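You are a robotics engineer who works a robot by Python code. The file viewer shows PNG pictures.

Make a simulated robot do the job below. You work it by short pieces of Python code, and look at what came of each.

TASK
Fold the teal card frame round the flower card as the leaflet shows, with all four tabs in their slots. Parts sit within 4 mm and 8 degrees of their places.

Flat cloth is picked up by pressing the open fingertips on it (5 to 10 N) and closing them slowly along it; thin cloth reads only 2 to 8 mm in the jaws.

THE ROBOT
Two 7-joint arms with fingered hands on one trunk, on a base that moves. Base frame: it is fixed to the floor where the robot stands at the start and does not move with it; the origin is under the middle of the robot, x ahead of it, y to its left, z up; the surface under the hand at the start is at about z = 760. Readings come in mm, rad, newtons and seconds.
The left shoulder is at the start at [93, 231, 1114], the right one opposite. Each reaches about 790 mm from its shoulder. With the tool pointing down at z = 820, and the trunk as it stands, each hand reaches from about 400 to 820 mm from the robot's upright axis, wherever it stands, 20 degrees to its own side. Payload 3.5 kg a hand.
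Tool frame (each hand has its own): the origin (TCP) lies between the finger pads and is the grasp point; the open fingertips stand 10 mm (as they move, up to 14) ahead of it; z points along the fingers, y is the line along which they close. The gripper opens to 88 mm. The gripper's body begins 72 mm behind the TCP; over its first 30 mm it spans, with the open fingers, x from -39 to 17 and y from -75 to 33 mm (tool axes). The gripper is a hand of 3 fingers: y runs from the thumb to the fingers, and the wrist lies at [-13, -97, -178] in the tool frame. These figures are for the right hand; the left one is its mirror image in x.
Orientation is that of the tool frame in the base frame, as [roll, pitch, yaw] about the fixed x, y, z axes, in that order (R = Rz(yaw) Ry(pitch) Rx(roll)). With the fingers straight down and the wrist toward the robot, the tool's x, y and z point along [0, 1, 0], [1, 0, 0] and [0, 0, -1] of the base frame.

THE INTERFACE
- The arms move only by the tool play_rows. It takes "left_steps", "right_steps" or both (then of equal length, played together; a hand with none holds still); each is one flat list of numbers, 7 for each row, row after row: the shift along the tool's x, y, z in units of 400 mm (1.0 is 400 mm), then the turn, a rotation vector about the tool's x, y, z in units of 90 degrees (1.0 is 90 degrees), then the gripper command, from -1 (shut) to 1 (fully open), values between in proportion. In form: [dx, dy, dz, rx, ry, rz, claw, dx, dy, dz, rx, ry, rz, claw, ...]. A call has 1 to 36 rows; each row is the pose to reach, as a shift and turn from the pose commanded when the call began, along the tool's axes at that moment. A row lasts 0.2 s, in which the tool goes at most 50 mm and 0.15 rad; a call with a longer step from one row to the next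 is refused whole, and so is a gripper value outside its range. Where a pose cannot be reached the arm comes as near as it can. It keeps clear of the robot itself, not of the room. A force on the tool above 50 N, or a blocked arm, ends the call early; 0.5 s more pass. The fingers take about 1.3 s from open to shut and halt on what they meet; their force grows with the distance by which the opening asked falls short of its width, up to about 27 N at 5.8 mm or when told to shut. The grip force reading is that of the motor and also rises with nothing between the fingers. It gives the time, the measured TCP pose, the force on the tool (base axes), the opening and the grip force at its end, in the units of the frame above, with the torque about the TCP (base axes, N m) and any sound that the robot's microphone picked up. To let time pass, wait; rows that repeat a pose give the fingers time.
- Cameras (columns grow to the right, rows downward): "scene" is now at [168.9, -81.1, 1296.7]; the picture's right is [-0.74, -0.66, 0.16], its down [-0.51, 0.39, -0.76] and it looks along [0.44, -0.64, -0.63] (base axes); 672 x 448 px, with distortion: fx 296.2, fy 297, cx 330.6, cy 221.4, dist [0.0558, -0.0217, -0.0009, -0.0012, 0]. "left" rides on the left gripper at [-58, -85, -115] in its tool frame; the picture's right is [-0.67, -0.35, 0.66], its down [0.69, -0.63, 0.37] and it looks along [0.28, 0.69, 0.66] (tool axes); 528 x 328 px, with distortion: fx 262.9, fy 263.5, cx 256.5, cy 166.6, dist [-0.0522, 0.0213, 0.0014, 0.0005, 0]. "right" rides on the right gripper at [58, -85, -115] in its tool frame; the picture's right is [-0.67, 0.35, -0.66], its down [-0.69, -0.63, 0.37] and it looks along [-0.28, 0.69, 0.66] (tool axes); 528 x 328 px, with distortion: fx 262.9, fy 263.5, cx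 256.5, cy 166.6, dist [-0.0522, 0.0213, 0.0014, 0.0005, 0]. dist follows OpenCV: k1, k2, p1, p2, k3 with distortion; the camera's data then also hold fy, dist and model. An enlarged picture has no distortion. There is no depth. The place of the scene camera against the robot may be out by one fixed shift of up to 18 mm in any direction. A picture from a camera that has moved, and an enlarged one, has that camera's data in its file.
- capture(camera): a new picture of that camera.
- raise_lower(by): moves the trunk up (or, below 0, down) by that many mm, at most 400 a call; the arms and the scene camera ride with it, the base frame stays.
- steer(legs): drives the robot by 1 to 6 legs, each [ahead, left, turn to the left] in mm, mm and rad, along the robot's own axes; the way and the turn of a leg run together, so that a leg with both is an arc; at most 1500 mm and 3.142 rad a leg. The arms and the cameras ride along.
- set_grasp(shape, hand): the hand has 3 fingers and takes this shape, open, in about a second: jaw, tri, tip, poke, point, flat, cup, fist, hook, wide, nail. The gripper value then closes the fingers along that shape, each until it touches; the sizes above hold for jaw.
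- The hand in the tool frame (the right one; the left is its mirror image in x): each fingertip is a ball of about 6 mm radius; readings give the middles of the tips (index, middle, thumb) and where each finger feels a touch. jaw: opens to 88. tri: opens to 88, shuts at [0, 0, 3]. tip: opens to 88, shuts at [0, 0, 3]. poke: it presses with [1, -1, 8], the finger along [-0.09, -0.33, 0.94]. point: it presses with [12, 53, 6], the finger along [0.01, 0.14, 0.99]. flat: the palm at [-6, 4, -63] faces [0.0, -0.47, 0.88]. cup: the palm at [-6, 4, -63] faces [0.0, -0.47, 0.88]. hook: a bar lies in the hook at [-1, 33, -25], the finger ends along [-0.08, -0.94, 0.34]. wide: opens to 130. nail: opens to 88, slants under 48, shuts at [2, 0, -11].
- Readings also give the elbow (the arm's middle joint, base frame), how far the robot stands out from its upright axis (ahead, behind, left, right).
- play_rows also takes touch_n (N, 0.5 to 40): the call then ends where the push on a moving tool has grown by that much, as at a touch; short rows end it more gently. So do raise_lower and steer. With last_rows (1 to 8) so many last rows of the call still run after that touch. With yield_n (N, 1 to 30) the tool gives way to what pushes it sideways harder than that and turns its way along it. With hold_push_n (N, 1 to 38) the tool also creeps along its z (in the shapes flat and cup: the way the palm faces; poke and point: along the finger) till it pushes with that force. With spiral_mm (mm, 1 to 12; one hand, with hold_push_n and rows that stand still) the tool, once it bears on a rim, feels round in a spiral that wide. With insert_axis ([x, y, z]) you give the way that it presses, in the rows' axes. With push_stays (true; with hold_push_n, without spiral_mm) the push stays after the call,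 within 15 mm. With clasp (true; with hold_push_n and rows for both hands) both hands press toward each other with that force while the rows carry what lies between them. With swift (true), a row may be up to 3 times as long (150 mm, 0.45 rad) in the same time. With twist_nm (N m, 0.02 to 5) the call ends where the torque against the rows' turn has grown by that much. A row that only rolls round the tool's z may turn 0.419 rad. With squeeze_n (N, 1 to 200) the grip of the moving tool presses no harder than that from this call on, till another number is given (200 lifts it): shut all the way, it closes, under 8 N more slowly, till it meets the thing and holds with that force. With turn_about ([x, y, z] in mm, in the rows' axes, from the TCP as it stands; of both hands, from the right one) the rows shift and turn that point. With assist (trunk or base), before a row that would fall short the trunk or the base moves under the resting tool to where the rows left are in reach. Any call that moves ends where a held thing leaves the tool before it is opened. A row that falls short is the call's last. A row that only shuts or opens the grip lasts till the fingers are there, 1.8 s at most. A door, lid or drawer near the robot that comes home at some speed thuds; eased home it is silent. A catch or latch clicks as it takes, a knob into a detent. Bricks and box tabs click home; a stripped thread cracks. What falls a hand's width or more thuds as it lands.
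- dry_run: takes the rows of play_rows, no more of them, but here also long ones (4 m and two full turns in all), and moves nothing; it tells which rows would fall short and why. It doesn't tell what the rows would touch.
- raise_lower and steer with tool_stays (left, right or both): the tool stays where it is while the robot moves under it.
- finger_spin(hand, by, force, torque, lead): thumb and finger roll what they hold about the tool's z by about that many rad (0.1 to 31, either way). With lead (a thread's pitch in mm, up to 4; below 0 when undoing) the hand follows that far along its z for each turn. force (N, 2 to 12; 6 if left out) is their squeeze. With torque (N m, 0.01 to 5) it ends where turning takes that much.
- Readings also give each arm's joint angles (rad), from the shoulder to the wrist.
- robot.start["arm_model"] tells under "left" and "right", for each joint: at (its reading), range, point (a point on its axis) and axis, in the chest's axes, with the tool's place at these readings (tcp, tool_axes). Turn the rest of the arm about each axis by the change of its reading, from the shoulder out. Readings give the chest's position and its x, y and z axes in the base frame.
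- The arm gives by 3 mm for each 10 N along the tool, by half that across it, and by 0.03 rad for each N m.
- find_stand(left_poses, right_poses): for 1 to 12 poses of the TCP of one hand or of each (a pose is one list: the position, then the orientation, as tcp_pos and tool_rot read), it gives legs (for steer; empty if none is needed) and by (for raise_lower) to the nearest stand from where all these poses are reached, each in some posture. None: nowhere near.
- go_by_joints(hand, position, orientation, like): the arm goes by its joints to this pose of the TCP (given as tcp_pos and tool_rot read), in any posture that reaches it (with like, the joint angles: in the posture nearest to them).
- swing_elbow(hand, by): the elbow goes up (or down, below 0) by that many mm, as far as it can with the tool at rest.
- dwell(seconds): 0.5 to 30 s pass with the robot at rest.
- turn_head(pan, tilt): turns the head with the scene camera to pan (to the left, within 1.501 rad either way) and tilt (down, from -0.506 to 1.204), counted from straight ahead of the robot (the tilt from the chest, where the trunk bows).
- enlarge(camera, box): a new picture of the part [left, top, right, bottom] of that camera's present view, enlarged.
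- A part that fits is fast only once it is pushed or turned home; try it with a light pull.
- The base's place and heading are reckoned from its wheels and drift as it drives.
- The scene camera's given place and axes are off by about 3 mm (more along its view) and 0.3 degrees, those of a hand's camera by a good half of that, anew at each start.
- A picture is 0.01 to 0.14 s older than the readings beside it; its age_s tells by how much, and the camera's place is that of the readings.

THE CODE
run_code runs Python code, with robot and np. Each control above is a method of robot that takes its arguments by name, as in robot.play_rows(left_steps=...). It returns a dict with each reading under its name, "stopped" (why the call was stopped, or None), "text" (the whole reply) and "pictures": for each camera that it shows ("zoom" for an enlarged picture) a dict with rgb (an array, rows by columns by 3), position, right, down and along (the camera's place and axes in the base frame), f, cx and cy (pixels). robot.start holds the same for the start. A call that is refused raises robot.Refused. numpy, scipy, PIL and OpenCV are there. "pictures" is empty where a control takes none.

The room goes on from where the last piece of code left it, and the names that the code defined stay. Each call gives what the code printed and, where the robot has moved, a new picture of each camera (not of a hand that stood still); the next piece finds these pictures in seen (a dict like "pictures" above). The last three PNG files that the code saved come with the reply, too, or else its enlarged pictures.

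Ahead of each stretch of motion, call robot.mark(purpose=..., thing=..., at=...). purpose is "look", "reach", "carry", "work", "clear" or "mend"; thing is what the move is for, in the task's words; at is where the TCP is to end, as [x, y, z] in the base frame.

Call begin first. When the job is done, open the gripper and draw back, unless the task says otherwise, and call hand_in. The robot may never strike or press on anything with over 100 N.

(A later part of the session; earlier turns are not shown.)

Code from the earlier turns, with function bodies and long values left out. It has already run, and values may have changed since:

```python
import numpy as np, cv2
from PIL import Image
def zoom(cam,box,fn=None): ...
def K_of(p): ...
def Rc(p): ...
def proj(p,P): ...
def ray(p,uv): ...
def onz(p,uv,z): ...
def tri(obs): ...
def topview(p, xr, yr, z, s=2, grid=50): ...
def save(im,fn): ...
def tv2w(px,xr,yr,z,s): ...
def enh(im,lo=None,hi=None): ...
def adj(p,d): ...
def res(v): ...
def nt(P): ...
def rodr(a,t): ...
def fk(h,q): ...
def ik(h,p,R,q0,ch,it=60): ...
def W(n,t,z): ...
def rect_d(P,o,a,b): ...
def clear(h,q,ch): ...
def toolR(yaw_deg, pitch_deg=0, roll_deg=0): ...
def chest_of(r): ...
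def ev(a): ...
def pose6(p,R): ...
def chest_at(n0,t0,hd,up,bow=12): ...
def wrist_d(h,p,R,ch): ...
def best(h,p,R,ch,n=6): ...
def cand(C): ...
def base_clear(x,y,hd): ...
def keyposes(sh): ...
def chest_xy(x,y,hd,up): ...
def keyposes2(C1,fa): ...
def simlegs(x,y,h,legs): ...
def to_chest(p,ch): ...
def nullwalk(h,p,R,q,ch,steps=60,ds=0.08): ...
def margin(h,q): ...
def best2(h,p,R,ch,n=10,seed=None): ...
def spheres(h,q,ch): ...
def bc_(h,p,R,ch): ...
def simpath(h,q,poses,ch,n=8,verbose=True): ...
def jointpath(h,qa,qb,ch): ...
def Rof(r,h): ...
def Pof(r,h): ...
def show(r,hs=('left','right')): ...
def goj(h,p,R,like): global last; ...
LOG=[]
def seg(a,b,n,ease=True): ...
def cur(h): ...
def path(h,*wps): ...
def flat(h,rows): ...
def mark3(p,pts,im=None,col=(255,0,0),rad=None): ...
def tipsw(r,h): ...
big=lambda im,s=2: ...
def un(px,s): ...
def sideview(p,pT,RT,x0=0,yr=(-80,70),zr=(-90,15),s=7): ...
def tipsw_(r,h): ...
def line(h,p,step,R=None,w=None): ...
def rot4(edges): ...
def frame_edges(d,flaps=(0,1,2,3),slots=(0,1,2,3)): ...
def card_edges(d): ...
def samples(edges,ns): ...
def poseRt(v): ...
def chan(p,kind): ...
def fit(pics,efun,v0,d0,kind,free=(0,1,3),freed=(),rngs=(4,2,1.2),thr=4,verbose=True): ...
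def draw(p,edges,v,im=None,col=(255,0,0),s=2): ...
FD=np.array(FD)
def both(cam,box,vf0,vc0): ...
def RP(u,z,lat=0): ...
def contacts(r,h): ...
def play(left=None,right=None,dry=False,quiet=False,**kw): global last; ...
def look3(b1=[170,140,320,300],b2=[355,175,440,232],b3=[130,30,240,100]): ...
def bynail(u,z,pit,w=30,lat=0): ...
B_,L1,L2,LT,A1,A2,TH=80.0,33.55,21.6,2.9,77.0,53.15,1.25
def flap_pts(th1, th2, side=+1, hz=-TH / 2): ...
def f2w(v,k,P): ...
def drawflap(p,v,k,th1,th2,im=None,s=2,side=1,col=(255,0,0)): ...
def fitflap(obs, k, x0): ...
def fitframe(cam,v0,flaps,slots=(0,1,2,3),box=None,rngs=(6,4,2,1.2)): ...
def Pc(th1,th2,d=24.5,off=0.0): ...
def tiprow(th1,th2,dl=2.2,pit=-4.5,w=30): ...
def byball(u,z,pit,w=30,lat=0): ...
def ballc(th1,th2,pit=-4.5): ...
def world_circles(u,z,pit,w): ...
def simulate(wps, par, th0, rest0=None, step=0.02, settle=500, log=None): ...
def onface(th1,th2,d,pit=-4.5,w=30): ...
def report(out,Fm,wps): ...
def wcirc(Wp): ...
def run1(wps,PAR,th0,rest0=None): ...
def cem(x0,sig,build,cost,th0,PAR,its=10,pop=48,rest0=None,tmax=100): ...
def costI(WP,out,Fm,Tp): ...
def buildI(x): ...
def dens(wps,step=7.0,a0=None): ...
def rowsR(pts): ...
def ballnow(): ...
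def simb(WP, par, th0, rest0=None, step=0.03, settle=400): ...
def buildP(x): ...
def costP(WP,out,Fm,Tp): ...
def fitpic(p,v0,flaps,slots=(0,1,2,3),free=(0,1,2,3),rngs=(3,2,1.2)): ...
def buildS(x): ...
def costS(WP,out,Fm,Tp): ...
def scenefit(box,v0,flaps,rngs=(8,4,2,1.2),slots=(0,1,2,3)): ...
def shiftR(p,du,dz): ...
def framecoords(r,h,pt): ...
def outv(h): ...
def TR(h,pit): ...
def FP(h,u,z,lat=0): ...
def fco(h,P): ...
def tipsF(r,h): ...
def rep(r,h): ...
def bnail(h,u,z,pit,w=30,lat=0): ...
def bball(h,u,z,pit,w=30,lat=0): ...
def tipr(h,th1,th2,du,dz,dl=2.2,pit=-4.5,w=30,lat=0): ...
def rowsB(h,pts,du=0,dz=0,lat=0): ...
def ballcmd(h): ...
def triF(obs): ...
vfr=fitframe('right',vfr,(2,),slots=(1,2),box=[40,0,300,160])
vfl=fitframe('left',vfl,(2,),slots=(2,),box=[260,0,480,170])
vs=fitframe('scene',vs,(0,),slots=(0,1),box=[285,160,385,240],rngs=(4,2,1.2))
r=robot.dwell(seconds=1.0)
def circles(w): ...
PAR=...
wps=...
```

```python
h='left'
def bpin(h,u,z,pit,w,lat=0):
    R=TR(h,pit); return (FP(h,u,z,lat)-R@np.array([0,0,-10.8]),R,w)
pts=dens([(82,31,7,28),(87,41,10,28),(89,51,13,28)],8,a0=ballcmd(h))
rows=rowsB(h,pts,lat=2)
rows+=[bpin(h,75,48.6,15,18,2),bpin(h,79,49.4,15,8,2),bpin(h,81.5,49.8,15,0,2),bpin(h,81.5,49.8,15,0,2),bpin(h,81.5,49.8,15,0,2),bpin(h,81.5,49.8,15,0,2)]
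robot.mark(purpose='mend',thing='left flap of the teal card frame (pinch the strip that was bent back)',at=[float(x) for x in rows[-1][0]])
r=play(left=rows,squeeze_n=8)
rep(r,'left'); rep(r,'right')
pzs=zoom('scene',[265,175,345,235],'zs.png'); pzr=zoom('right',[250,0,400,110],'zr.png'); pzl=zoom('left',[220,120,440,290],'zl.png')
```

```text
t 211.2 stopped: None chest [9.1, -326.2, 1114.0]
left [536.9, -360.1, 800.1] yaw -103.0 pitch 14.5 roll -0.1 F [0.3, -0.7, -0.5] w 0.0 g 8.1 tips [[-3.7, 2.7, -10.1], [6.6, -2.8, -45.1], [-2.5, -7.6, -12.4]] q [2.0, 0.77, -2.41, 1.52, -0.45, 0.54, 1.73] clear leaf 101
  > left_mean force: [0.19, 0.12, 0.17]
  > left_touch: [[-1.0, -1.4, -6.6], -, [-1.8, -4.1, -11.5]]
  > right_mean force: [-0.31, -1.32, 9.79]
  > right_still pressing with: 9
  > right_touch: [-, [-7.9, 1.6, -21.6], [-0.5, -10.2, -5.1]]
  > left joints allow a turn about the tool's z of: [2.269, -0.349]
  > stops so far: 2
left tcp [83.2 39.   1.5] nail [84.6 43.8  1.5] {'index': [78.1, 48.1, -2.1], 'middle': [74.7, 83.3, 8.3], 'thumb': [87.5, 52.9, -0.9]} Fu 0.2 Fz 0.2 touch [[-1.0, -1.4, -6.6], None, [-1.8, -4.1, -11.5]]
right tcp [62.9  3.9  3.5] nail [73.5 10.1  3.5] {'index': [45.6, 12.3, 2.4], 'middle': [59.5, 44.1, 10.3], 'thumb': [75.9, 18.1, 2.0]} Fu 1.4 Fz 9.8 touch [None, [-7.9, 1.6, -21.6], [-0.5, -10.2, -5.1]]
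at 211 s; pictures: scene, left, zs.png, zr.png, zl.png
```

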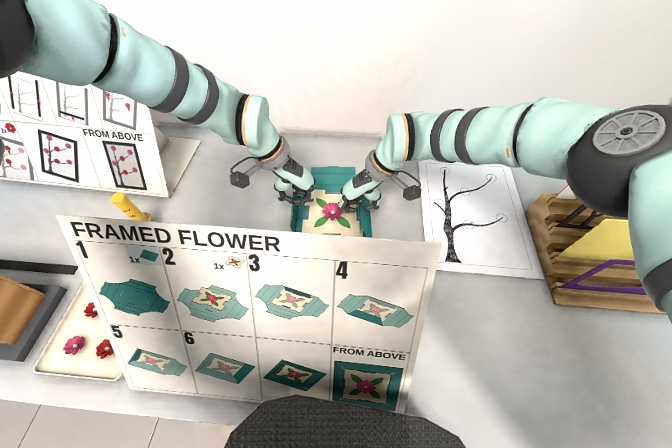

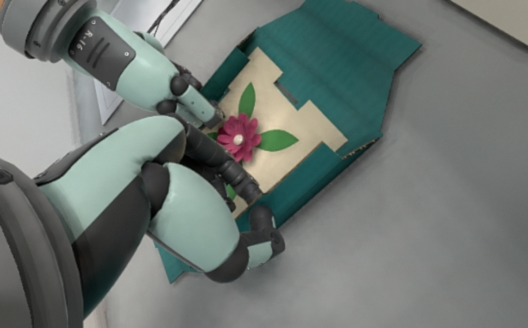

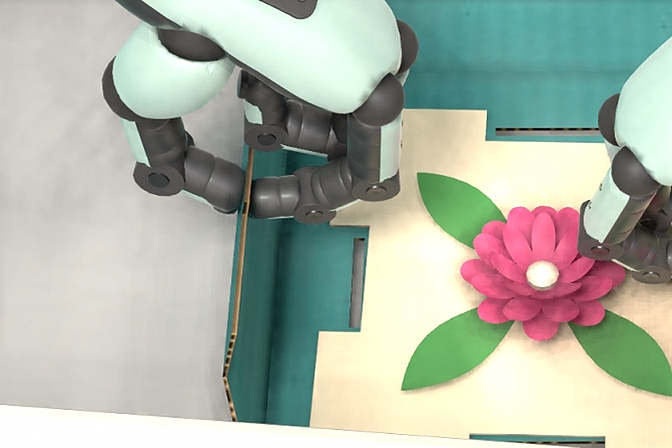

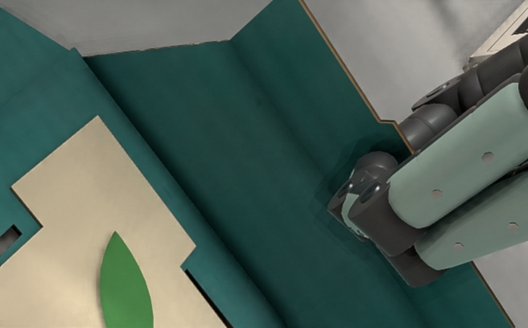

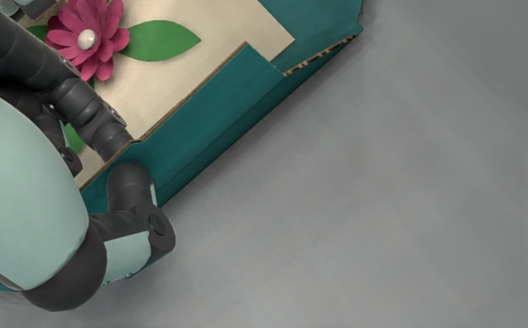

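```python
h='left'
vfl=fitframe('left',vfl,(2,),slots=(2,),box=[240,0,460,170]); print('left frame shift',fco('left',vfl[:3]).round(1))
x=fitflap([(pzl,vfl,'e+',-1,(246,43)),(pzl,vfl,'h2+',-1,(284,75)),(pzr,vfr,'h2+',1,(229,40)),(pzr,vfr,'r+',1,(379,120)),(pzs,vs,'h2+',-1,(223,377))],1,[77,34])
def pinp(t1,ph,d): return np.array([80+L1*np.cos(np.radians(t1))+d*np.cos(np.radians(ph)),L1*np.sin(np.radians(t1))+d*np.sin(np.radians(ph))])
H2=pinp(x[0],0,0); d=np.linalg.norm(np.array([81.5,49.3])-H2); off=np.array([81.5,49.8])-pinp(x[0],x.sum(),d); print(d,off)
rows=[bpin(h,*(pinp(t1,ph,d)+off),15,0,2) for t1,ph in [(70,110),(62,109),(54,108),(46,107),(38,106),(30,105),(23,104),(17,104),(15,104)]]
rows+=[rows[-1]]*5
robot.mark(purpose='mend',thing='left flap of the teal card frame (crease the strip again)',at=[float(x) for x in rows[-1][0]])
r=play(left=rows)
rep(r,'left'); rep(r,'right')
pzs=zoom('scene',[255,180,335,240],'zs.png'); pzr=zoom('right',[260,10,410,120],'zr.png'); pzl=zoom('left',[220,120,440,290],'zl.png')
```

```text
pose [ 519.36 -442.08  761.92  -12.53    0.      0.  ] dims [] n 164 mad 0.20
left frame shift [-0.6  0.8  3.1]
angles [82.1 20.4] res mm [ 3.3 -0.6  2.1 -0.9 -2.7  2.5 -2.6  2.8  2.   0.3]
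16.36830607690876 [0.42198725 0.58760163]
t 214.3 stopped: None chest [9.1, -325.9, 1114.2]
left [542.8, -333.2, 776.0] yaw -103.0 pitch 14.5 roll -0.1 F [0.5, -1.9, 1.1] w 0.0 g 7.7 tips [[-2.9, 1.8, -10.7], [7.0, -2.1, -49.4], [-2.9, -7.5, -12.1]] q [1.91, 0.83, -2.37, 1.5, -0.54, 0.53, 1.72] clear leaf 84
  > left_mean force: [-0.04, -1.29, 0.45]
  > left_touch: [[-1.0, -1.9, -6.9], -, [-2.8, -4.1, -12.7]]
  > right_mean force: [0.15, 0.47, 9.12]
  > right_still pressing with: 9
  > right_touch: [-, [-7.8, 0.4, -20.3], [-0.3, -10.2, -4.9]]
  > left joints allow a turn about the tool's z of: [2.618, -0.349]
  > stops so far: 2
left tcp [110.8  14.9   1.2] nail [112.1  19.7   1.2] {'index': [106.3, 24.8, -1.7], 'middle': [100.4, 63.2, 8.3], 'thumb': [115.0, 28.5, -1.7]} Fu -1.3 Fz 0.5 touch [[-1.0, -1.9, -6.9], None, [-2.8, -4.1, -12.7]]
right tcp [63.4  2.8  1.6] nail [73.8  9.   1.6] {'index': [46.0, 11.2, 0.5], 'middle': [61.0, 42.2, 7.9], 'thumb': [76.3, 17.0, 0.2]} Fu -0.5 Fz 9.1 touch [None, [-7.8, 0.4, -20.3], [-0.3, -10.2, -4.9]]
at 214 s; pictures: scene, left, zs.png, zr.png, zl.png
```

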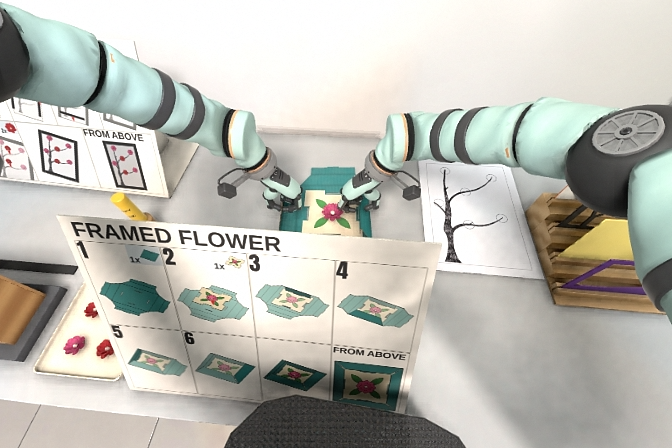

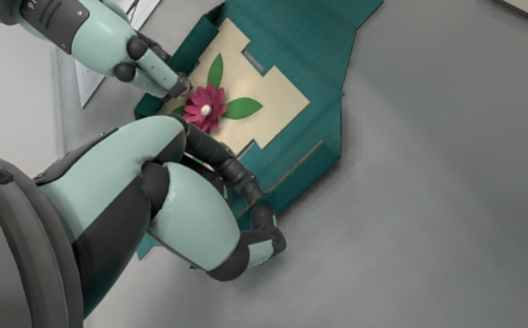

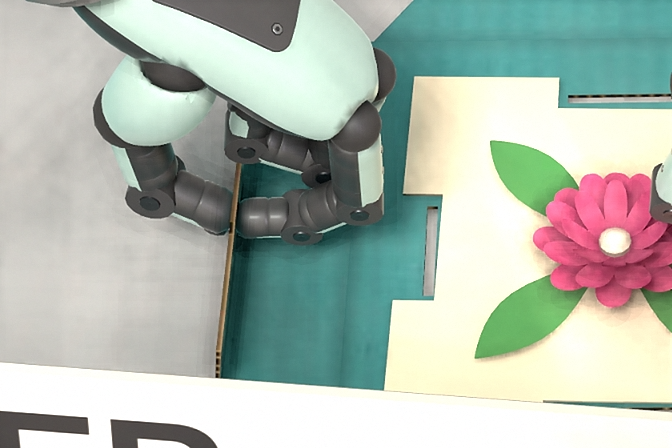

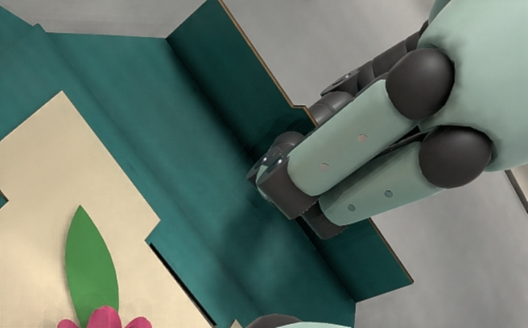

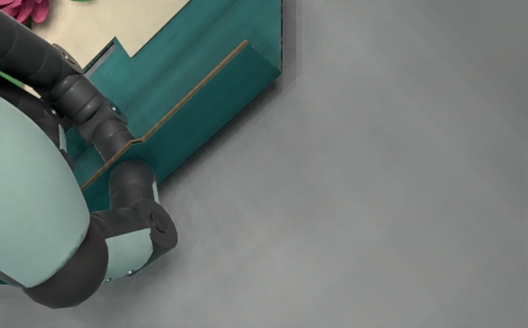

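```python
vfl=fitframe('left',vfl,(2,),slots=(2,),box=[200,0,420,170]); print('left frame shift',fco('left',vfl[:3]).round(1))
vfr=fitframe('right',vfr,(2,),slots=(1,2),box=[40,0,300,160]); print('right frame shift',fco('right',vfr[:3]).round(1))
vs=fitframe('scene',vs,(0,),slots=(0,1),box=[285,160,385,240],rngs=(6,4,2,1.2))
x=fitflap([(pzl,vfl,'e+',-1,(246,42)),(pzl,vfl,'g2+',-1,(281,74)),(pzr,vfr,'h2+',1,(166,38)),(pzr,vfr,'r+',1,(293,105)),(pzr,vfr,'e-',1,(412,282)),(pzr,vfr,'h2-',1,(355,303))],1,[15,90])
PAR=np.array([[mn,28,22,sb_,du,dz,24.5,mp] for mn,sb_,du,dz,mp in [(0.3,31,0,0,1),(0.15,36,0,0,1),(0.6,24,0,0,1),(0.3,36,-1,1.5,1),(0.3,36,1.5,1,.5),(0.3,31,1,-1,.5)]])
wps=[(112,38,8,24),(107,40,8,24),(96,46,4,26),(84,48,2,26),(72,46,2,26),(70,41,5,26),(76,34,9,26),(83,26.5,12,26),(90,33,8,30),(98,39,4,36),(106,40,0,40)]
for r0 in ((45,60),(50,52)): o=run1(wps,PAR,r0,r0)
```

```text
pose [ 518.58 -443.96  762.5   -13.3     0.      0.  ] dims [] n 79 mad 0.06
left frame shift [-2.6  1.4  2.8]
pose [ 520.12 -440.49  761.48  -13.32    0.      0.  ] dims [] n 130 mad 0.10
right frame shift [2.8 0.4 1.4]
pose [ 517.38 -446.96  761.5   -13.41    0.      0.  ] dims [] n 109 mad 0.16
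angles [18.7 82.6] res mm [ 0.   0.5  0.1 -0.2  0.2 -0.1 -0.   0.9  0.4  0.5  0.7 -0.2]
[107  40   8  24]  45/ 60  45/ 60  45/ 60  45/ 60  45/ 60  44/ 59
[96 46  4 26]  56/ 64  56/ 64  56/ 64  56/ 64  53/ 64  55/ 64
[84 48  2 26]  67/ 73  66/ 75  68/ 70  66/ 73  64/ 71  68/ 72
[72 46  2 26]  77/ 83  73/ 87  85/ 73  75/ 83  75/ 82  80/ 82
[70 41  5 26]  78/ 98  74/101  86/ 91  75/ 96  75/ 96  81/ 99
[76 34  9 26]  67/125  59/126  76/128  63/121  63/123  64/129
[83. 26. 12. 26.]  51/149  43/146  57/154  49/143  46/145  47/151
[90 33  8 30]  42/128  39/127  53/134  39/124  38/123  42/131
[98 39  4 36]  47/118  44/110  62/130  44/107  44/109  50/120
[106  40   0  40]  47/118  44/110  62/130  44/107  44/109  50/120
[106  40   0  40]  47/118  44/110  62/130  44/107  44/109  50/120
rest              47/118  45/110  62/130  45/107  45/109  50/120
Fmax [1.6 1.1 9.1 1.2 1.3 1.7]
tip [25. 22. 31. 21.  8.  9.]
[107  40   8  24]  49/ 51  49/ 51  49/ 51  49/ 51  49/ 51  49/ 51
[96 46  4 26]  60/ 55  60/ 55  60/ 55  60/ 56  57/ 55  59/ 56
[84 48  2 26]  73/ 62  72/ 63  73/ 60  72/ 63  70/ 61  73/ 61
[72 46  2 26]  87/ 68  83/ 74  90/ 63  83/ 72  83/ 70  89/ 67
[70 41  5 26]  88/ 88  84/ 92  90/ 85  83/ 88  83/ 89  90/ 90
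[76 34  9 26]  78/129  74/127  79/131  72/120  70/123  70/130
[83. 26. 12. 26.]  56/153  53/150  57/154  57/147  49/146  52/154
[90 33  8 30]  49/131  44/128  55/136  44/124  42/123  48/134
[98 39  4 36]  57/122  49/114  65/130  49/111  49/110  58/123
[106  40   0  40]  57/122  49/114  66/130  49/111  49/110  59/123
[106  40   0  40]  57/122  49/114  66/130  49/111  49/110  59/123
rest              57/122  49/114  66/130  49/111  49/110  59/123
Fmax [ 9.9  3.  11.1  2.   2.7  3.4]
tip [29. 26. 36. 25. 10. 12.]
at 214 s; pictures: 309_zoom.png, 311_zoom.png, 312_zoom.png
```

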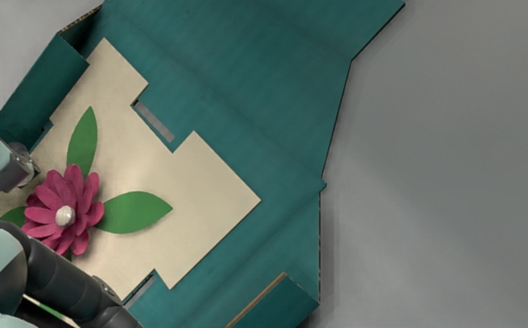

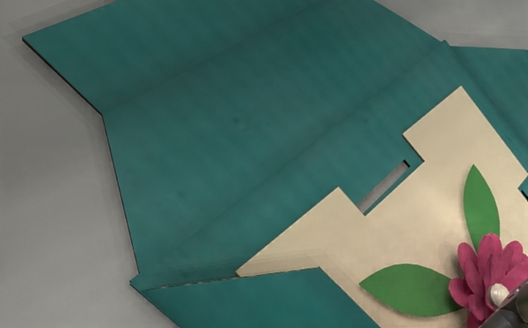

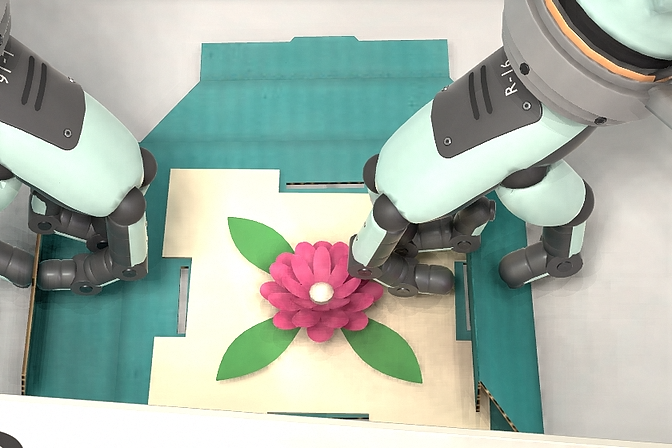

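```python
h='left'
pts=dens([(114.5,32,12,12),(108,38.5,8,24),(97,43.5,4,28),(86,46,2,28),(76,45.5,2,28)],7,a0=ballcmd(h))
pts+=[pts[-1]]*3
rows=rowsB(h,pts,du=0.3,lat=2); print(len(rows),ballcmd(h))
robot.mark(purpose='mend',thing='left flap of the teal card frame (swing it upright again)',at=[float(x) for x in rows[-1][0]])
r=play(left=rows,squeeze_n=200)
rep(r,'left'); rep(r,'right')
pzs=zoom('scene',[265,180,345,240],'zs.png'); pzr=zoom('right',[240,0,390,110],'zr.png'); pzl=zoom('left',[220,120,440,290],'zl.png')
```

```text
13 [113.98835397  26.52481897  15.           0.        ]
t 217.0 stopped: None chest [9.0, -325.7, 1114.2]
left [531.8, -384.6, 796.8] yaw -102.9 pitch 1.7 roll 0.0 F [-0.5, 0.4, -0.4] w 30.7 g 0.0 tips [[-1.6, 20.2, -11.4], [7.1, -2.4, -40.2], [-1.8, -22.4, -11.1]] q [1.81, 0.9, -2.15, 1.51, -0.46, 0.52, 1.61] clear leaf 75
  > left_mean force: [0.32, 0.23, 0.49]
  > left_touch: [-, -, [2.1, -18.0, -5.4]]
  > right_mean force: [0.17, -0.07, 8.96]
  > right_still pressing with: 9
  > right_touch: [-, [-7.7, -0.1, -21.1], [-1.6, -10.2, -6.1]]
  > left joints allow a turn about the tool's z of: [2.618, -2.967]
  > stops so far: 2
left tcp [58.2 35.7  2.1] nail [75.9 40.5  2.1] {'index': [37.7, 46.5, 0.6], 'middle': [59.5, 76.0, 9.2], 'thumb': [80.3, 47.5, 0.3]} Fu 0.3 Fz 0.5 touch [None, None, [2.1, -18.0, -5.4]]
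right tcp [63.4  2.4  1.5] nail [74.   8.6  1.5] {'index': [46.1, 10.8, 0.4], 'middle': [59.6, 42.0, 10.0], 'thumb': [76.3, 16.6, 0.1]} Fu 0.0 Fz 9.0 touch [None, [-7.7, -0.1, -21.1], [-1.6, -10.2, -6.1]]
at 217 s; pictures: scene, left, zs.png, zr.png, zl.png
```

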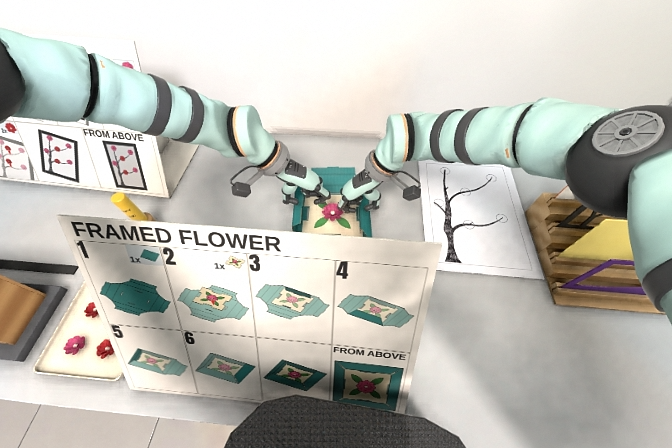

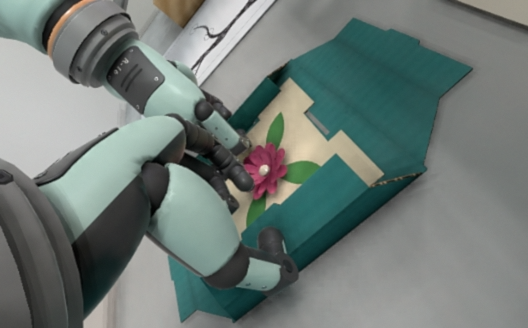

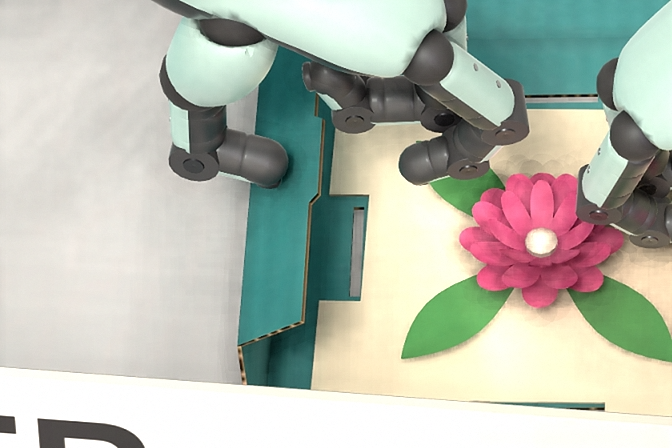

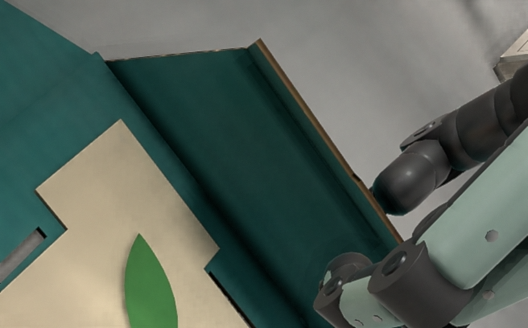

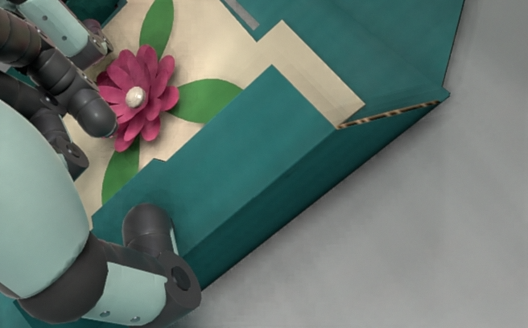

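```python
vfl=fitframe('left',vfl,(2,),slots=(2,),box=[260,0,480,170]); print('left frame shift',fco('left',vfl[:3]).round(1))
x=fitflap([(pzl,vfl,'e+',-1,(272,65)),(pzl,vfl,'g2+',-1,(337,127)),(pzr,vfr,'h2+',1,(248,47)),(pzr,vfr,'e+',-1,(261,39)),(pzs,vs,'e+',-1,(302,321))],1,[86,63])
wps=[(80,47.5,2,28),(73,47.5,2,28),(70,42,5,28),(74,35,9,28),(79,30,11,28),(83,26.5,12,28),(89,33,8,30),(97,39,4,36),(105,40,0,40)]
for r0 in ((x[0]-28,x[1]-18),): o=run1(wps,PAR,x,r0)
```

```text
pose [ 516.98 -444.15  762.81  -13.19    0.      0.  ] dims [] n 207 mad 0.09
left frame shift [-3.1  1.7  1.3]
angles [85.8 63.4] res mm [ 0.1 -0.3 -0.4  0.8 -0.2  0.6 -0.7  0.5 -0.4 -1.5]
[73. 48.  2. 28.]  88/ 58  88/ 60  90/ 53  87/ 59  86/ 58  89/ 57
[70 42  5 28]  89/ 81  91/ 79  91/ 78  87/ 79  86/ 80  91/ 84
[74 35  9 28]  82/123  83/124  84/124  79/114  77/119  75/126
[79 30 11 28]  70/147  70/148  70/148  71/139  62/138  60/143
[83. 26. 12. 28.]  57/153  56/153  57/154  60/150  52/148  52/154
[89 33  8 30]  50/131  49/131  56/136  50/125  47/125  49/134
[97 39  4 36]  58/122  57/117  66/130  57/114  57/113  59/123
[105  40   0  40]  58/122  57/117  67/130  57/114  57/113  60/123
[105  40   0  40]  58/122  57/117  67/130  57/114  57/113  60/123
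rest              58/122  57/117  67/130  57/114  57/113  60/123
Fmax [10.9 11.  12.   6.9  2.3  3.4]
tip [0. 0. 0. 0. 0. 0.]
at 217 s; pictures: 319_zoom.png
```

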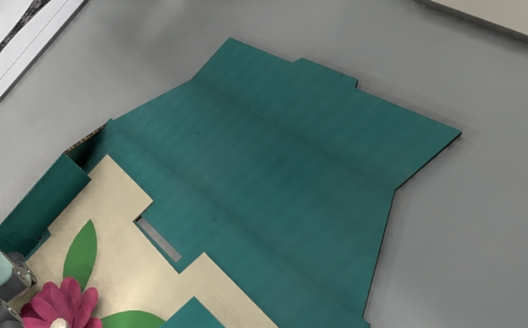

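```python
h='left'
pts=dens([(73.5,46.5,3,28),(73.5,41,6,28),(78,34.5,9,28),(83.5,27,12,28)],4.5,a0=ballcmd(h))
pts+=[pts[-1]]*4
rows=rowsB(h,pts,lat=2); print(len(rows))
robot.mark(purpose='work',thing='left flap of the teal card frame (crease the strip)',at=[float(x) for x in rows[-1][0]])
r=play(left=rows)
rep(r,'left'); rep(r,'right')
pzs=zoom('scene',[265,180,345,240],'zs.png'); pzr=zoom('right',[240,10,390,120],'zr.png'); pzl=zoom('left',[220,120,440,290],'zl.png')
```

```text
12
t 219.7 stopped: None chest [9.0, -325.9, 1114.2]
left [533.0, -377.8, 774.7] yaw -102.9 pitch 11.6 roll -0.2 F [-0.3, 0.5, 0.8] w 31.4 g 0.1 tips [[-1.6, 20.2, -11.4], [7.1, -2.4, -40.2], [-0.8, -23.3, -12.2]] q [1.89, 0.76, -2.31, 1.46, -0.49, 0.52, 1.74] clear leaf 84
  > left_mean force: [-0.11, 0.19, 0.77]
  > left_touch: [-, -, [2.2, -18.0, -5.2]]
  > right_mean force: [0.19, -0.38, 9.41]
  > right_still pressing with: 9
  > right_touch: [-, [-7.9, 0.3, -21.2], [-0.8, -9.9, -6.2]]
  > left joints allow a turn about the tool's z of: [1.396, -0.349]
  > stops so far: 2
left tcp [65.1 13.6  1.8] nail [82.1 21.5  1.7] {'index': [43.0, 20.7, 0.3], 'middle': [59.5, 53.4, 9.1], 'thumb': [85.5, 30.2, 0.9]} Fu 0.2 Fz 0.8 touch [None, None, [2.2, -18.0, -5.2]]
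right tcp [63.5  2.5  1.6] nail [74.   8.7  1.6] {'index': [46.1, 10.9, 0.5], 'middle': [60.0, 42.8, 8.1], 'thumb': [76.4, 16.7, 0.2]} Fu 0.3 Fz 9.4 touch [None, [-7.9, 0.3, -21.2], [-0.8, -9.9, -6.2]]
at 220 s; pictures: scene, left, zs.png, zr.png, zl.png
```

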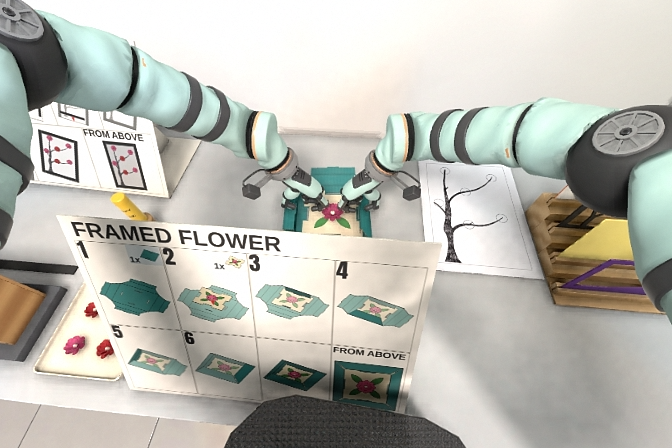

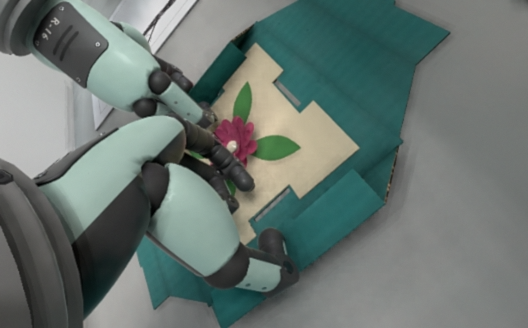

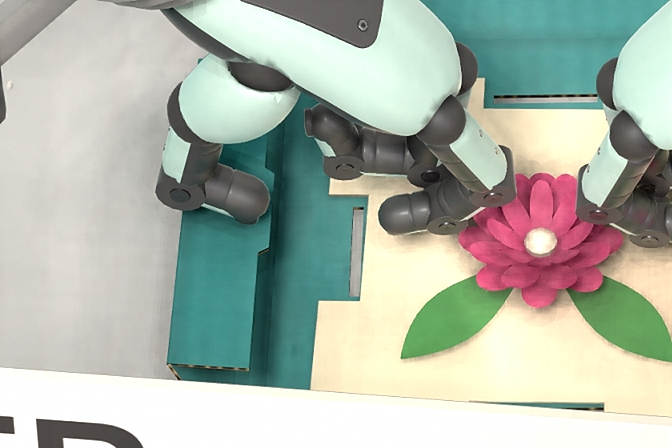

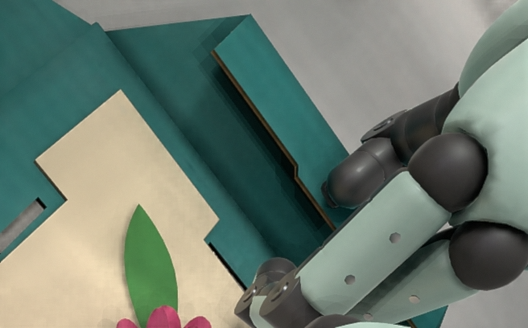

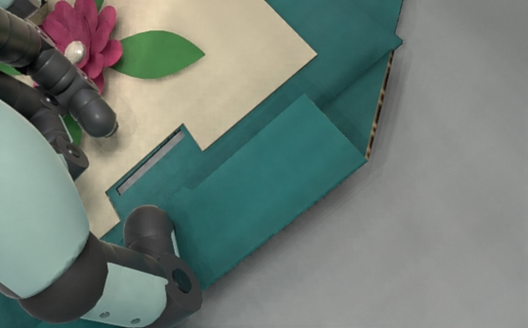

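```python
h='left'
x=fitflap([(pzl,vfl,'e+',-1,(305,95)),(pzl,vfl,'g2+',-1,(366,160)),(pzr,vfr,'g2+',-1,(251,14)),(pzr,vfr,'e+',-1,(214,50)),(pzs,vs,'e+',-1,(249,367))],1,[48,142])
pts=dens([(88,30,11,28),(93,35,8,32),(101,39.5,4,38),(109,39,0,44)],6,a0=ballcmd(h)); pts+=[pts[-1]]*2
rows=rowsB(h,pts,lat=2); print(len(rows))
robot.mark(purpose='reach',thing='left flap of the teal card frame (behind its wall)',at=[float(x) for x in rows[-1][0]])
r=play(left=rows)
rep(r,'left'); rep(r,'right')
pzs=zoom('scene',[265,180,345,240],'zs.png'); pzr=zoom('right',[240,10,390,120],'zr.png'); pzl=zoom('left',[200,90,420,260],'zl.png')
```

```text
angles [ 44.8 144.6] res mm [ 0.6 -1.2  0.9 -1.4 -0.4  0.3 -0.4  0.4 -1.6 -0.3]
9
t 221.8 stopped: None chest [9.0, -325.7, 1114.2]
left [536.2, -363.4, 790.0] yaw -103.1 pitch -0.3 roll -0.1 F [-1.1, 0.7, -0.1] w 44.2 g 0.0 tips [[-0.8, 28.3, -11.3], [7.1, -2.4, -40.2], [-0.1, -29.0, -11.5]] q [1.75, 0.97, -2.11, 1.51, -0.45, 0.56, 1.51] clear leaf 62
  > left_mean force: [0.06, 0.01, -0.02]
  > right_mean force: [-0.37, -0.63, 9.78]
  > right_still pressing with: 9
  > right_touch: [-, [-7.6, 0.2, -21.6], [-1.8, -9.6, -6.2]]
  > left joints allow a turn about the tool's z of: [4.887, -2.967]
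  > stops so far: 2
left tcp [79.9 28.9  1.6] nail [104.5  33.1   1.6] {'index': [51.6, 40.3, 0.9], 'middle': [82.5, 69.1, 8.8], 'thumb': [108.9, 40.3, 1.5]} Fu 0.0 Fz -0.0 touch None
right tcp [63.5  2.6  1.5] nail [74.1  8.8  1.5] {'index': [46.2, 11.0, 0.4], 'middle': [61.3, 42.9, 8.6], 'thumb': [76.4, 16.8, 0.1]} Fu 0.7 Fz 9.8 touch [None, [-7.6, 0.2, -21.6], [-1.8, -9.6, -6.2]]
at 222 s; pictures: scene, left, zs.png, zr.png, zl.png
```

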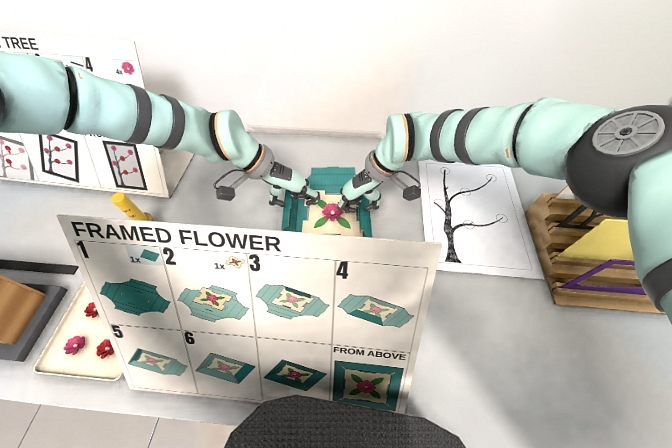

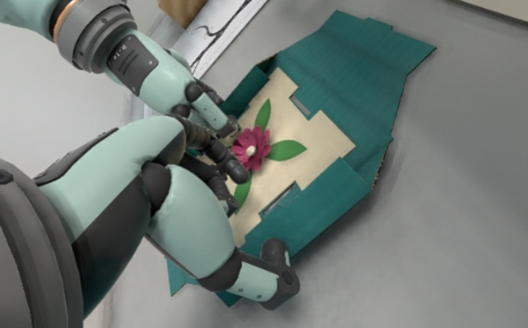

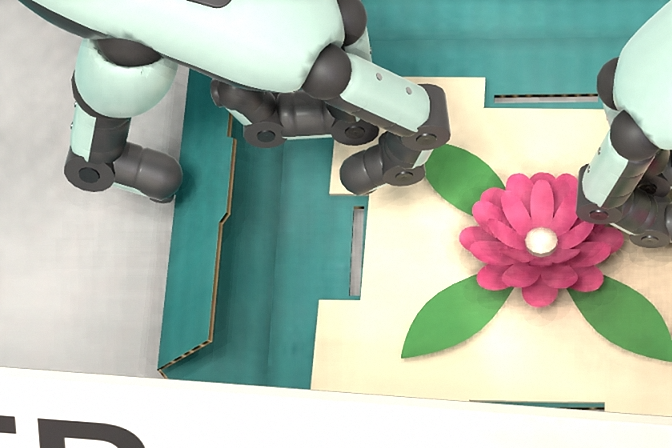

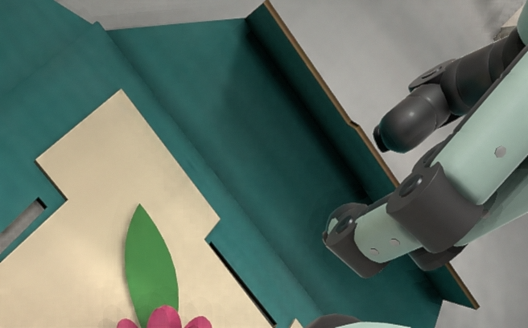

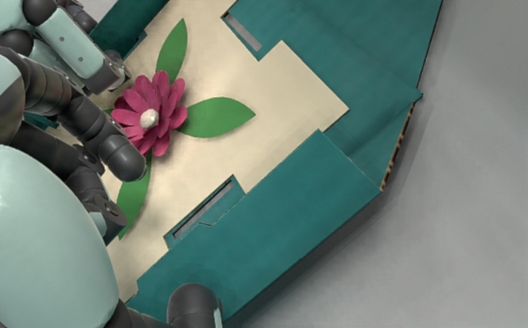

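```python
vfl=fitframe('left',vfl,(2,),slots=(1,2),box=[240,0,460,170]); print('left frame shift',fco('left',vfl[:3]).round(1))
x=fitflap([(pzl,vfl,'e+',-1,(318,130)),(pzl,vfl,'g2+',-1,(381,190)),(pzr,vfr,'h2+',1,(246,18)),(pzr,vfr,'e+',-1,(268,0)),(pzr,vfr,'e-',1,(476,309)),(pzs,vs,'e+',-1,(210,340)),(pzs,vs,'g2+',-1,(159,370))],1,[42,95])
print(Pc(x[0],x[1]),Pc(x[0],x[1],0))
Image.fromarray(drawflap(pzs,vs,1,*x,s=1.5,side=-1)).save('zs.png')
```

```text
pose [ 518.   -444.3   762.2   -13.29    0.      0.  ] dims [] n 223 mad 0.15
left frame shift [-3.   1.1  2.3]
angles [40.  98.6] res mm [ 0.5 -0.7  0.3  0.2 -0.1  0.1 -0.5  0.1 -0.1  0.4 -0.4 -1.4 -0.6 -1.5]
[87.2873505  37.76878763] [105.6828727   21.58686059]
at 222 s; pictures: zs.png
```

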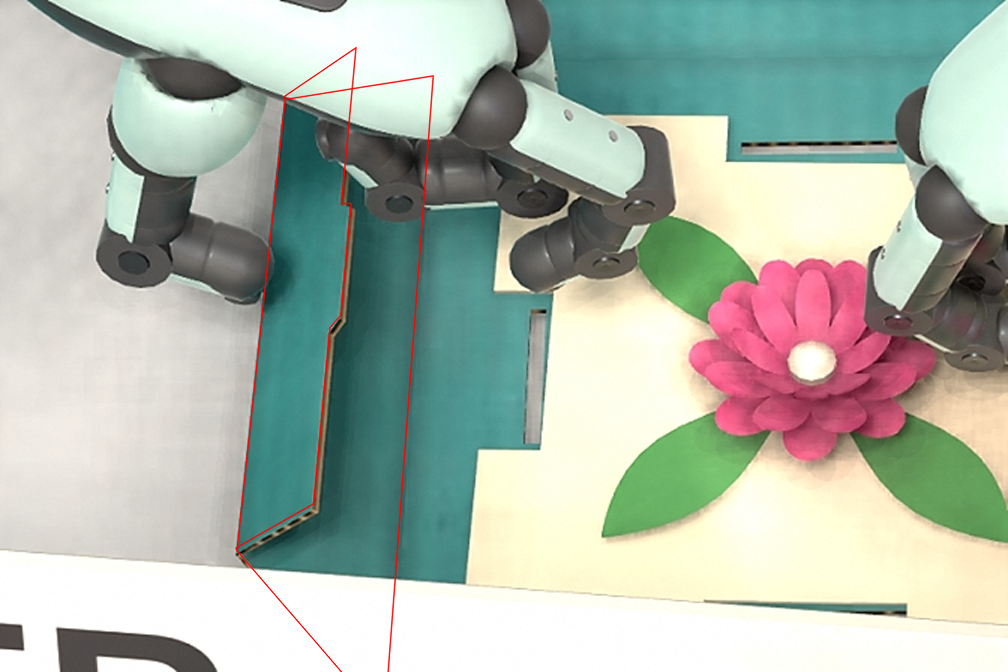

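```python
def ballT(w):
    if w<=48: return np.array([0,-(w/2+5.3),-10.8])
    if w<62: s=(w-48)/14; return np.array([0,-(29.3+2.7*s),-10.8+9.3*s])
    return np.array([0,-(32+(w-62)*18/26),-1.5+(w-62)*3.5/26])
def bball(h,u,z,pit,w=30,lat=0):
    R=TR(h,pit); return (FP(h,u,z,lat)-R@ballT(w),R,w)
h='left'
pts=[(115,33,0,64),(117,28,0,64),(117,24,0,64),(115.5,21.5,0,64),(111,21.3,0,64),(106,22.3,0,64),(100,23.5,0,64),(94,23.5,0,64),(89,22,0,64),(85,27.5,0,44),(82,27.5,1,44),(79,27,2,38),(76,25.5,3,32),(73.5,24,3,26),(73.5,24,3,26),(73.5,24,3,26),(73.5,24,3,26)]
rows=rowsB(h,pts,lat=2.5)
print([fco(h,a[0]).round(1)[:2].tolist() for a in rows])
robot.mark(purpose='work',thing='left flap of the teal card frame (fold the wall over)',at=[float(x) for x in rows[-1][0]])
r=play(left=rows)
rep(r,'left'); rep(r,'right')
pzs=zoom('scene',[275,185,345,235],'zs.png'); pzr=zoom('right',[220,20,360,130],'zr.png'); pzl=zoom('left',[220,100,440,270],'zl.png')
```

```text
[[81.6, 31.8], [83.6, 26.8], [83.6, 22.8], [82.1, 20.3], [77.6, 20.1], [72.6, 21.1], [66.6, 22.3], [60.6, 22.3], [55.6, 20.8], [57.7, 16.7], [54.9, 16.2], [55.1, 15.4], [55.3, 13.6], [55.8, 12.3], [55.8, 12.3], [55.8, 12.3], [55.8, 12.3]]
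t 225.7 stopped: None chest [9.0, -325.9, 1114.2]
left [531.5, -388.1, 775.5] yaw -103.1 pitch 2.8 roll -0.3 F [0.7, 0.0, 0.4] w 20.3 g 0.1 tips [[-3.3, 11.2, -11.9], [6.0, -3.0, -43.9], [-0.9, -17.7, -12.5]] q [1.77, 0.85, -2.15, 1.46, -0.45, 0.52, 1.6] clear leaf 67
  > left_mean force: [0.56, 1.4, 0.63]
  > left_touch: [-, -, [2.4, -11.3, -5.8]]
  > right_mean force: [-0.18, -0.92, 8.88]
  > right_still pressing with: 9
  > right_touch: [-, [-8.0, 0.4, -22.1], [-0.6, -9.6, -6.3]]
  > left joints allow a turn about the tool's z of: [2.443, -2.793]
  > stops so far: 2
left tcp [54.7 14.4  2.6] nail [67.2 19.3  2.7] {'index': [43.0, 25.8, -0.6], 'middle': [55.6, 58.4, 8.9], 'thumb': [71.8, 27.7, 1.8]} Fu 1.5 Fz 0.6 touch [None, None, [2.4, -11.3, -5.8]]
right tcp [63.6  2.4  1.6] nail [74.2  8.6  1.5] {'index': [46.3, 10.8, 0.5], 'middle': [60.0, 42.7, 8.5], 'thumb': [76.5, 16.6, 0.1]} Fu 0.9 Fz 8.9 touch [None, [-8.0, 0.4, -22.1], [-0.6, -9.6, -6.3]]
at 226 s; pictures: scene, left, zs.png, zr.png, zl.png
```

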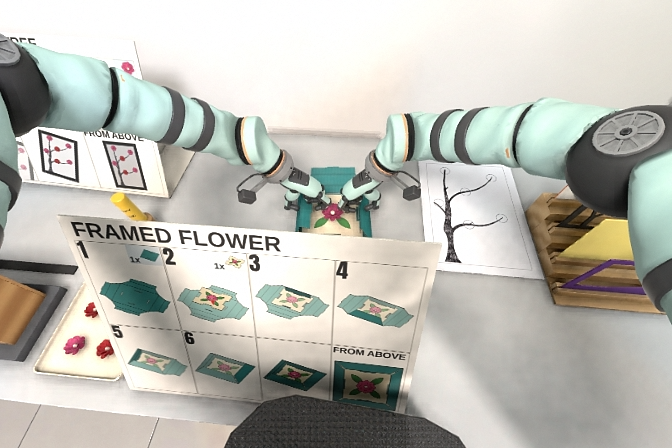

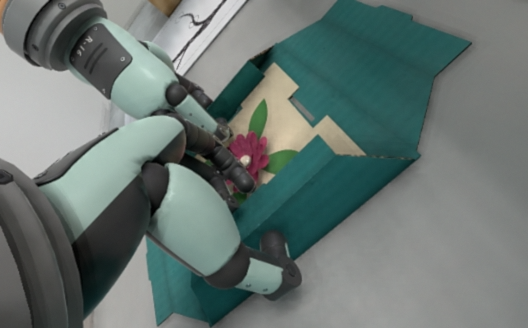

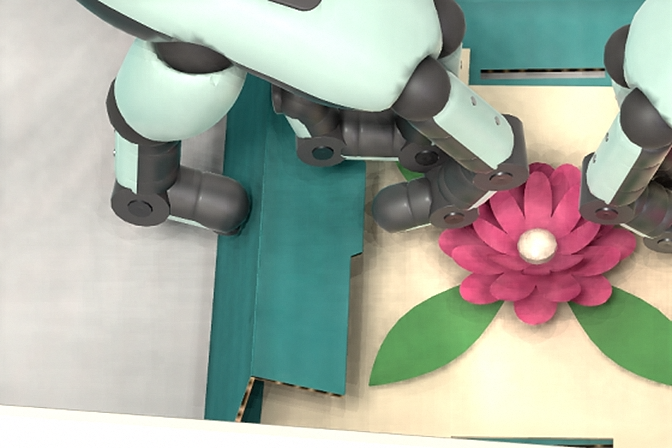

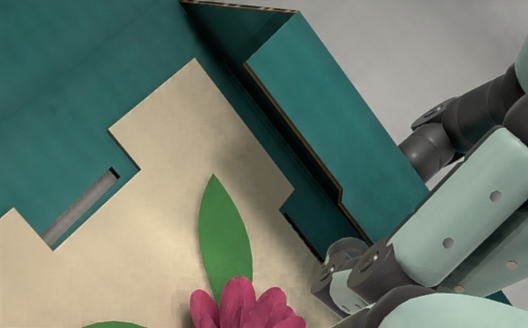

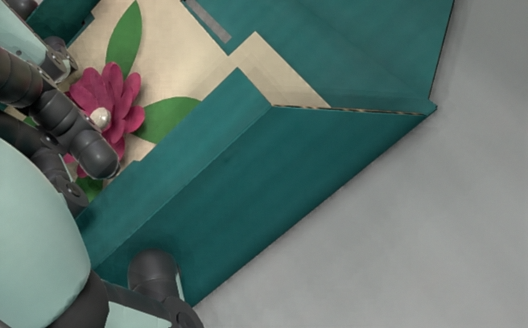

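```python
r=robot.dwell(seconds=0.6); last=r; rep(r,'left'); print(r['left_gripper_width'],r['left_fingertips'])
pzs=zoom('scene',[275,185,345,235],'zs.png'); pzr=zoom('right',[220,20,360,130],'zr.png'); pzl=zoom('left',[220,100,440,270],'zl.png')
```

```text
left tcp [55.1 14.3  2.6] nail [71.5 19.4  2.6] {'index': [35.5, 24.1, 2.0], 'middle': [56.8, 54.5, 10.8], 'thumb': [74.3, 27.0, 1.0]} Fu 0.4 Fz 0.2 touch [None, None, [0.4, -15.9, -5.9]]
28.1 [[-0.6, 19.1, -10.7], [8.0, -3.6, -40.1], [-1.6, -19.8, -11.7]]
at 227 s; pictures: scene, left, zs.png, zr.png, zl.png
```

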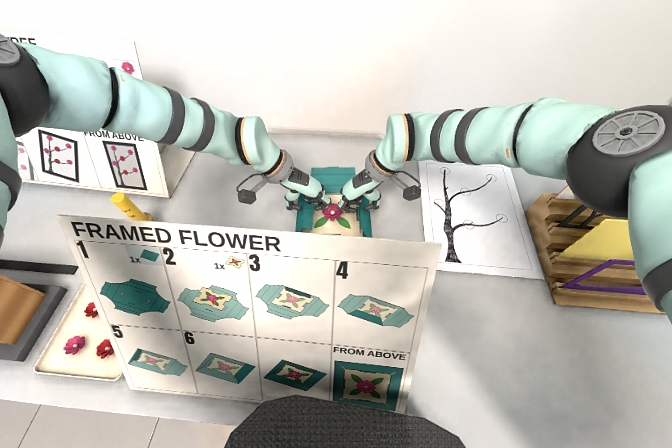

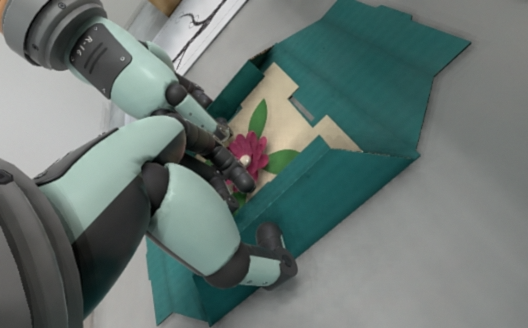

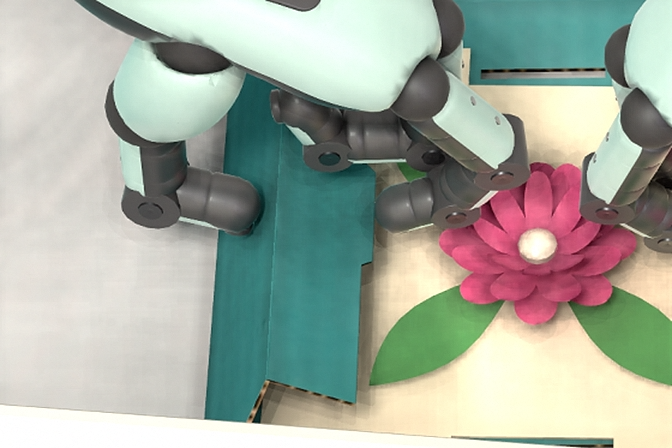

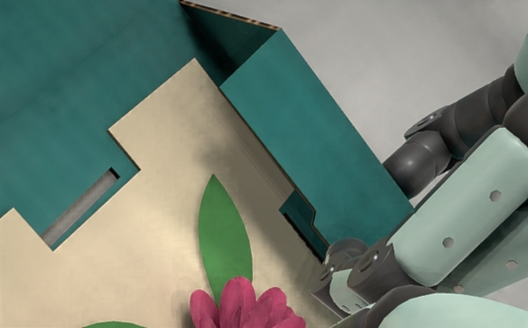

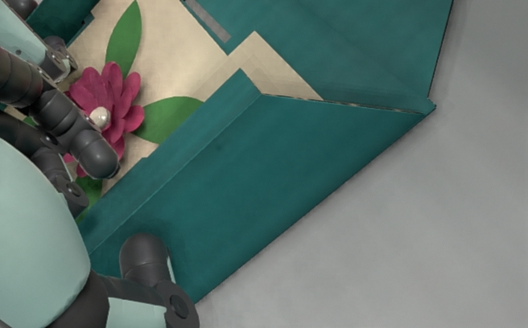

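```python
vfl=fitframe('left',vfl,(2,),slots=(2,),box=[260,0,480,170]); print('left frame shift',fco('left',vfl[:3]).round(1))
vfr=fitframe('right',vfr,(2,),slots=(2,),box=[40,0,300,160]); print('right frame shift',fco('right',vfr[:3]).round(1))
vs=fitframe('scene',vs,(0,),slots=(0,),box=[285,160,385,240],rngs=(4,2,1.2))
x=fitflap([(pzl,vfl,'e+',-1,(241,68)),(pzl,vfl,'g2+',-1,(262,94)),(pzr,vfr,'g2+',-1,(281,28)),(pzr,vfr,'e+',-1,(219,86)),(pzr,vfr,'t+',-1,(313,223)),(pzs,vs,'e+',-1,(356,403)),(pzs,vs,'g2+',-1,(266,380))],1,[116,100])
print('tip',Pc(x[0],x[1]).round(1),'H2',Pc(x[0],x[1],0).round(1),ballcmd('left'))
Image.fromarray(drawflap(pzs,vs,1,*x,s=1.5,side=-1)).save('zs.png'); Image.fromarray(drawflap(pzr,vfr,1,*x,side=-1,im=draw(pzr,frame_edges(FD,flaps=()),vfr,col=(255,255,0)))).save('zr.png')
print('thumb',triF([(pzl,vfl,(145,257)),(pzr,vfr,(408,177)),(pzs,vs,(233,204))]),'index',triF([(pzl,vfl,(97,158)),(pzs,vs,(400,208))]))
for i in range(28,34):
    r=LOG[i]; print(i,r['clock'],r['right_gripper_width'],r['right_fingertips'],r.get('right_touch'))
```

```text
pose [ 518.04 -442.12  761.71  -13.15    0.      0.  ] dims [] n 190 mad 0.11
left frame shift [-0.9  0.6  1.8]
pose [ 518.12 -439.78  762.9   -13.12    0.      0.  ] dims [] n 114 mad 0.06
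right frame shift [ 2.6  1.8 -0.7]
pose [ 517.53 -446.33  761.5   -13.79    0.      0.  ] dims [] n 79 mad 0.11
angles [122.8  86.9] res mm [-0.3 -0.  -0.4 -0.5 -0.7  0.3 -0.3  0.6 -0.2  0.5 -1.  -1.4 -0.4 -1.7]
tip [40.5 16.1] H2 [61.8 28.2] [73.5 24.   3.  26. ]
thumb (array([-2.6, 72.6, 25.6]), [0.2, 1.5, 1.3]) index (array([-2.5, 32.9, 22.3]), [0.8, 0.8])
28 142.5 43.3 [[-0.5, 27.7, -10.0], [-6.8, -3.1, -40.2], [-0.2, -29.7, -11.1]] None
29 149.5 18.1 [[2.0, 13.3, -10.5], [-6.8, -3.1, -40.2], [1.9, -17.5, -10.3]] [None, None, [-1.0, -13.1, -3.2]]
30 157.9 10.7 [[2.0, 11.2, -11.1], [-7.0, -3.2, -43.3], [2.0, -12.7, -11.9]] [[-0.7, 6.2, -6.4], None, [-1.5, -7.3, -6.5]]
31 162.3 7.1 [[2.4, 7.2, -10.5], [-7.1, -3.8, -44.7], [1.5, -10.3, -11.8]] [[2.1, 2.8, -10.2], None, [-1.2, -6.2, -6.4]]
32 168.1 8.8 [[3.0, 9.3, -11.1], [-7.1, -3.8, -44.7], [1.5, -11.9, -11.8]] [None, None, [-2.3, -7.4, -4.8]]
33 173.3 9.3 [[3.0, 9.9, -10.8], [-7.1, -3.8, -44.7], [1.5, -11.9, -11.8]] [None, None, [-1.4, -7.6, -5.9]]
at 227 s; pictures: zs.png, zr.png
```

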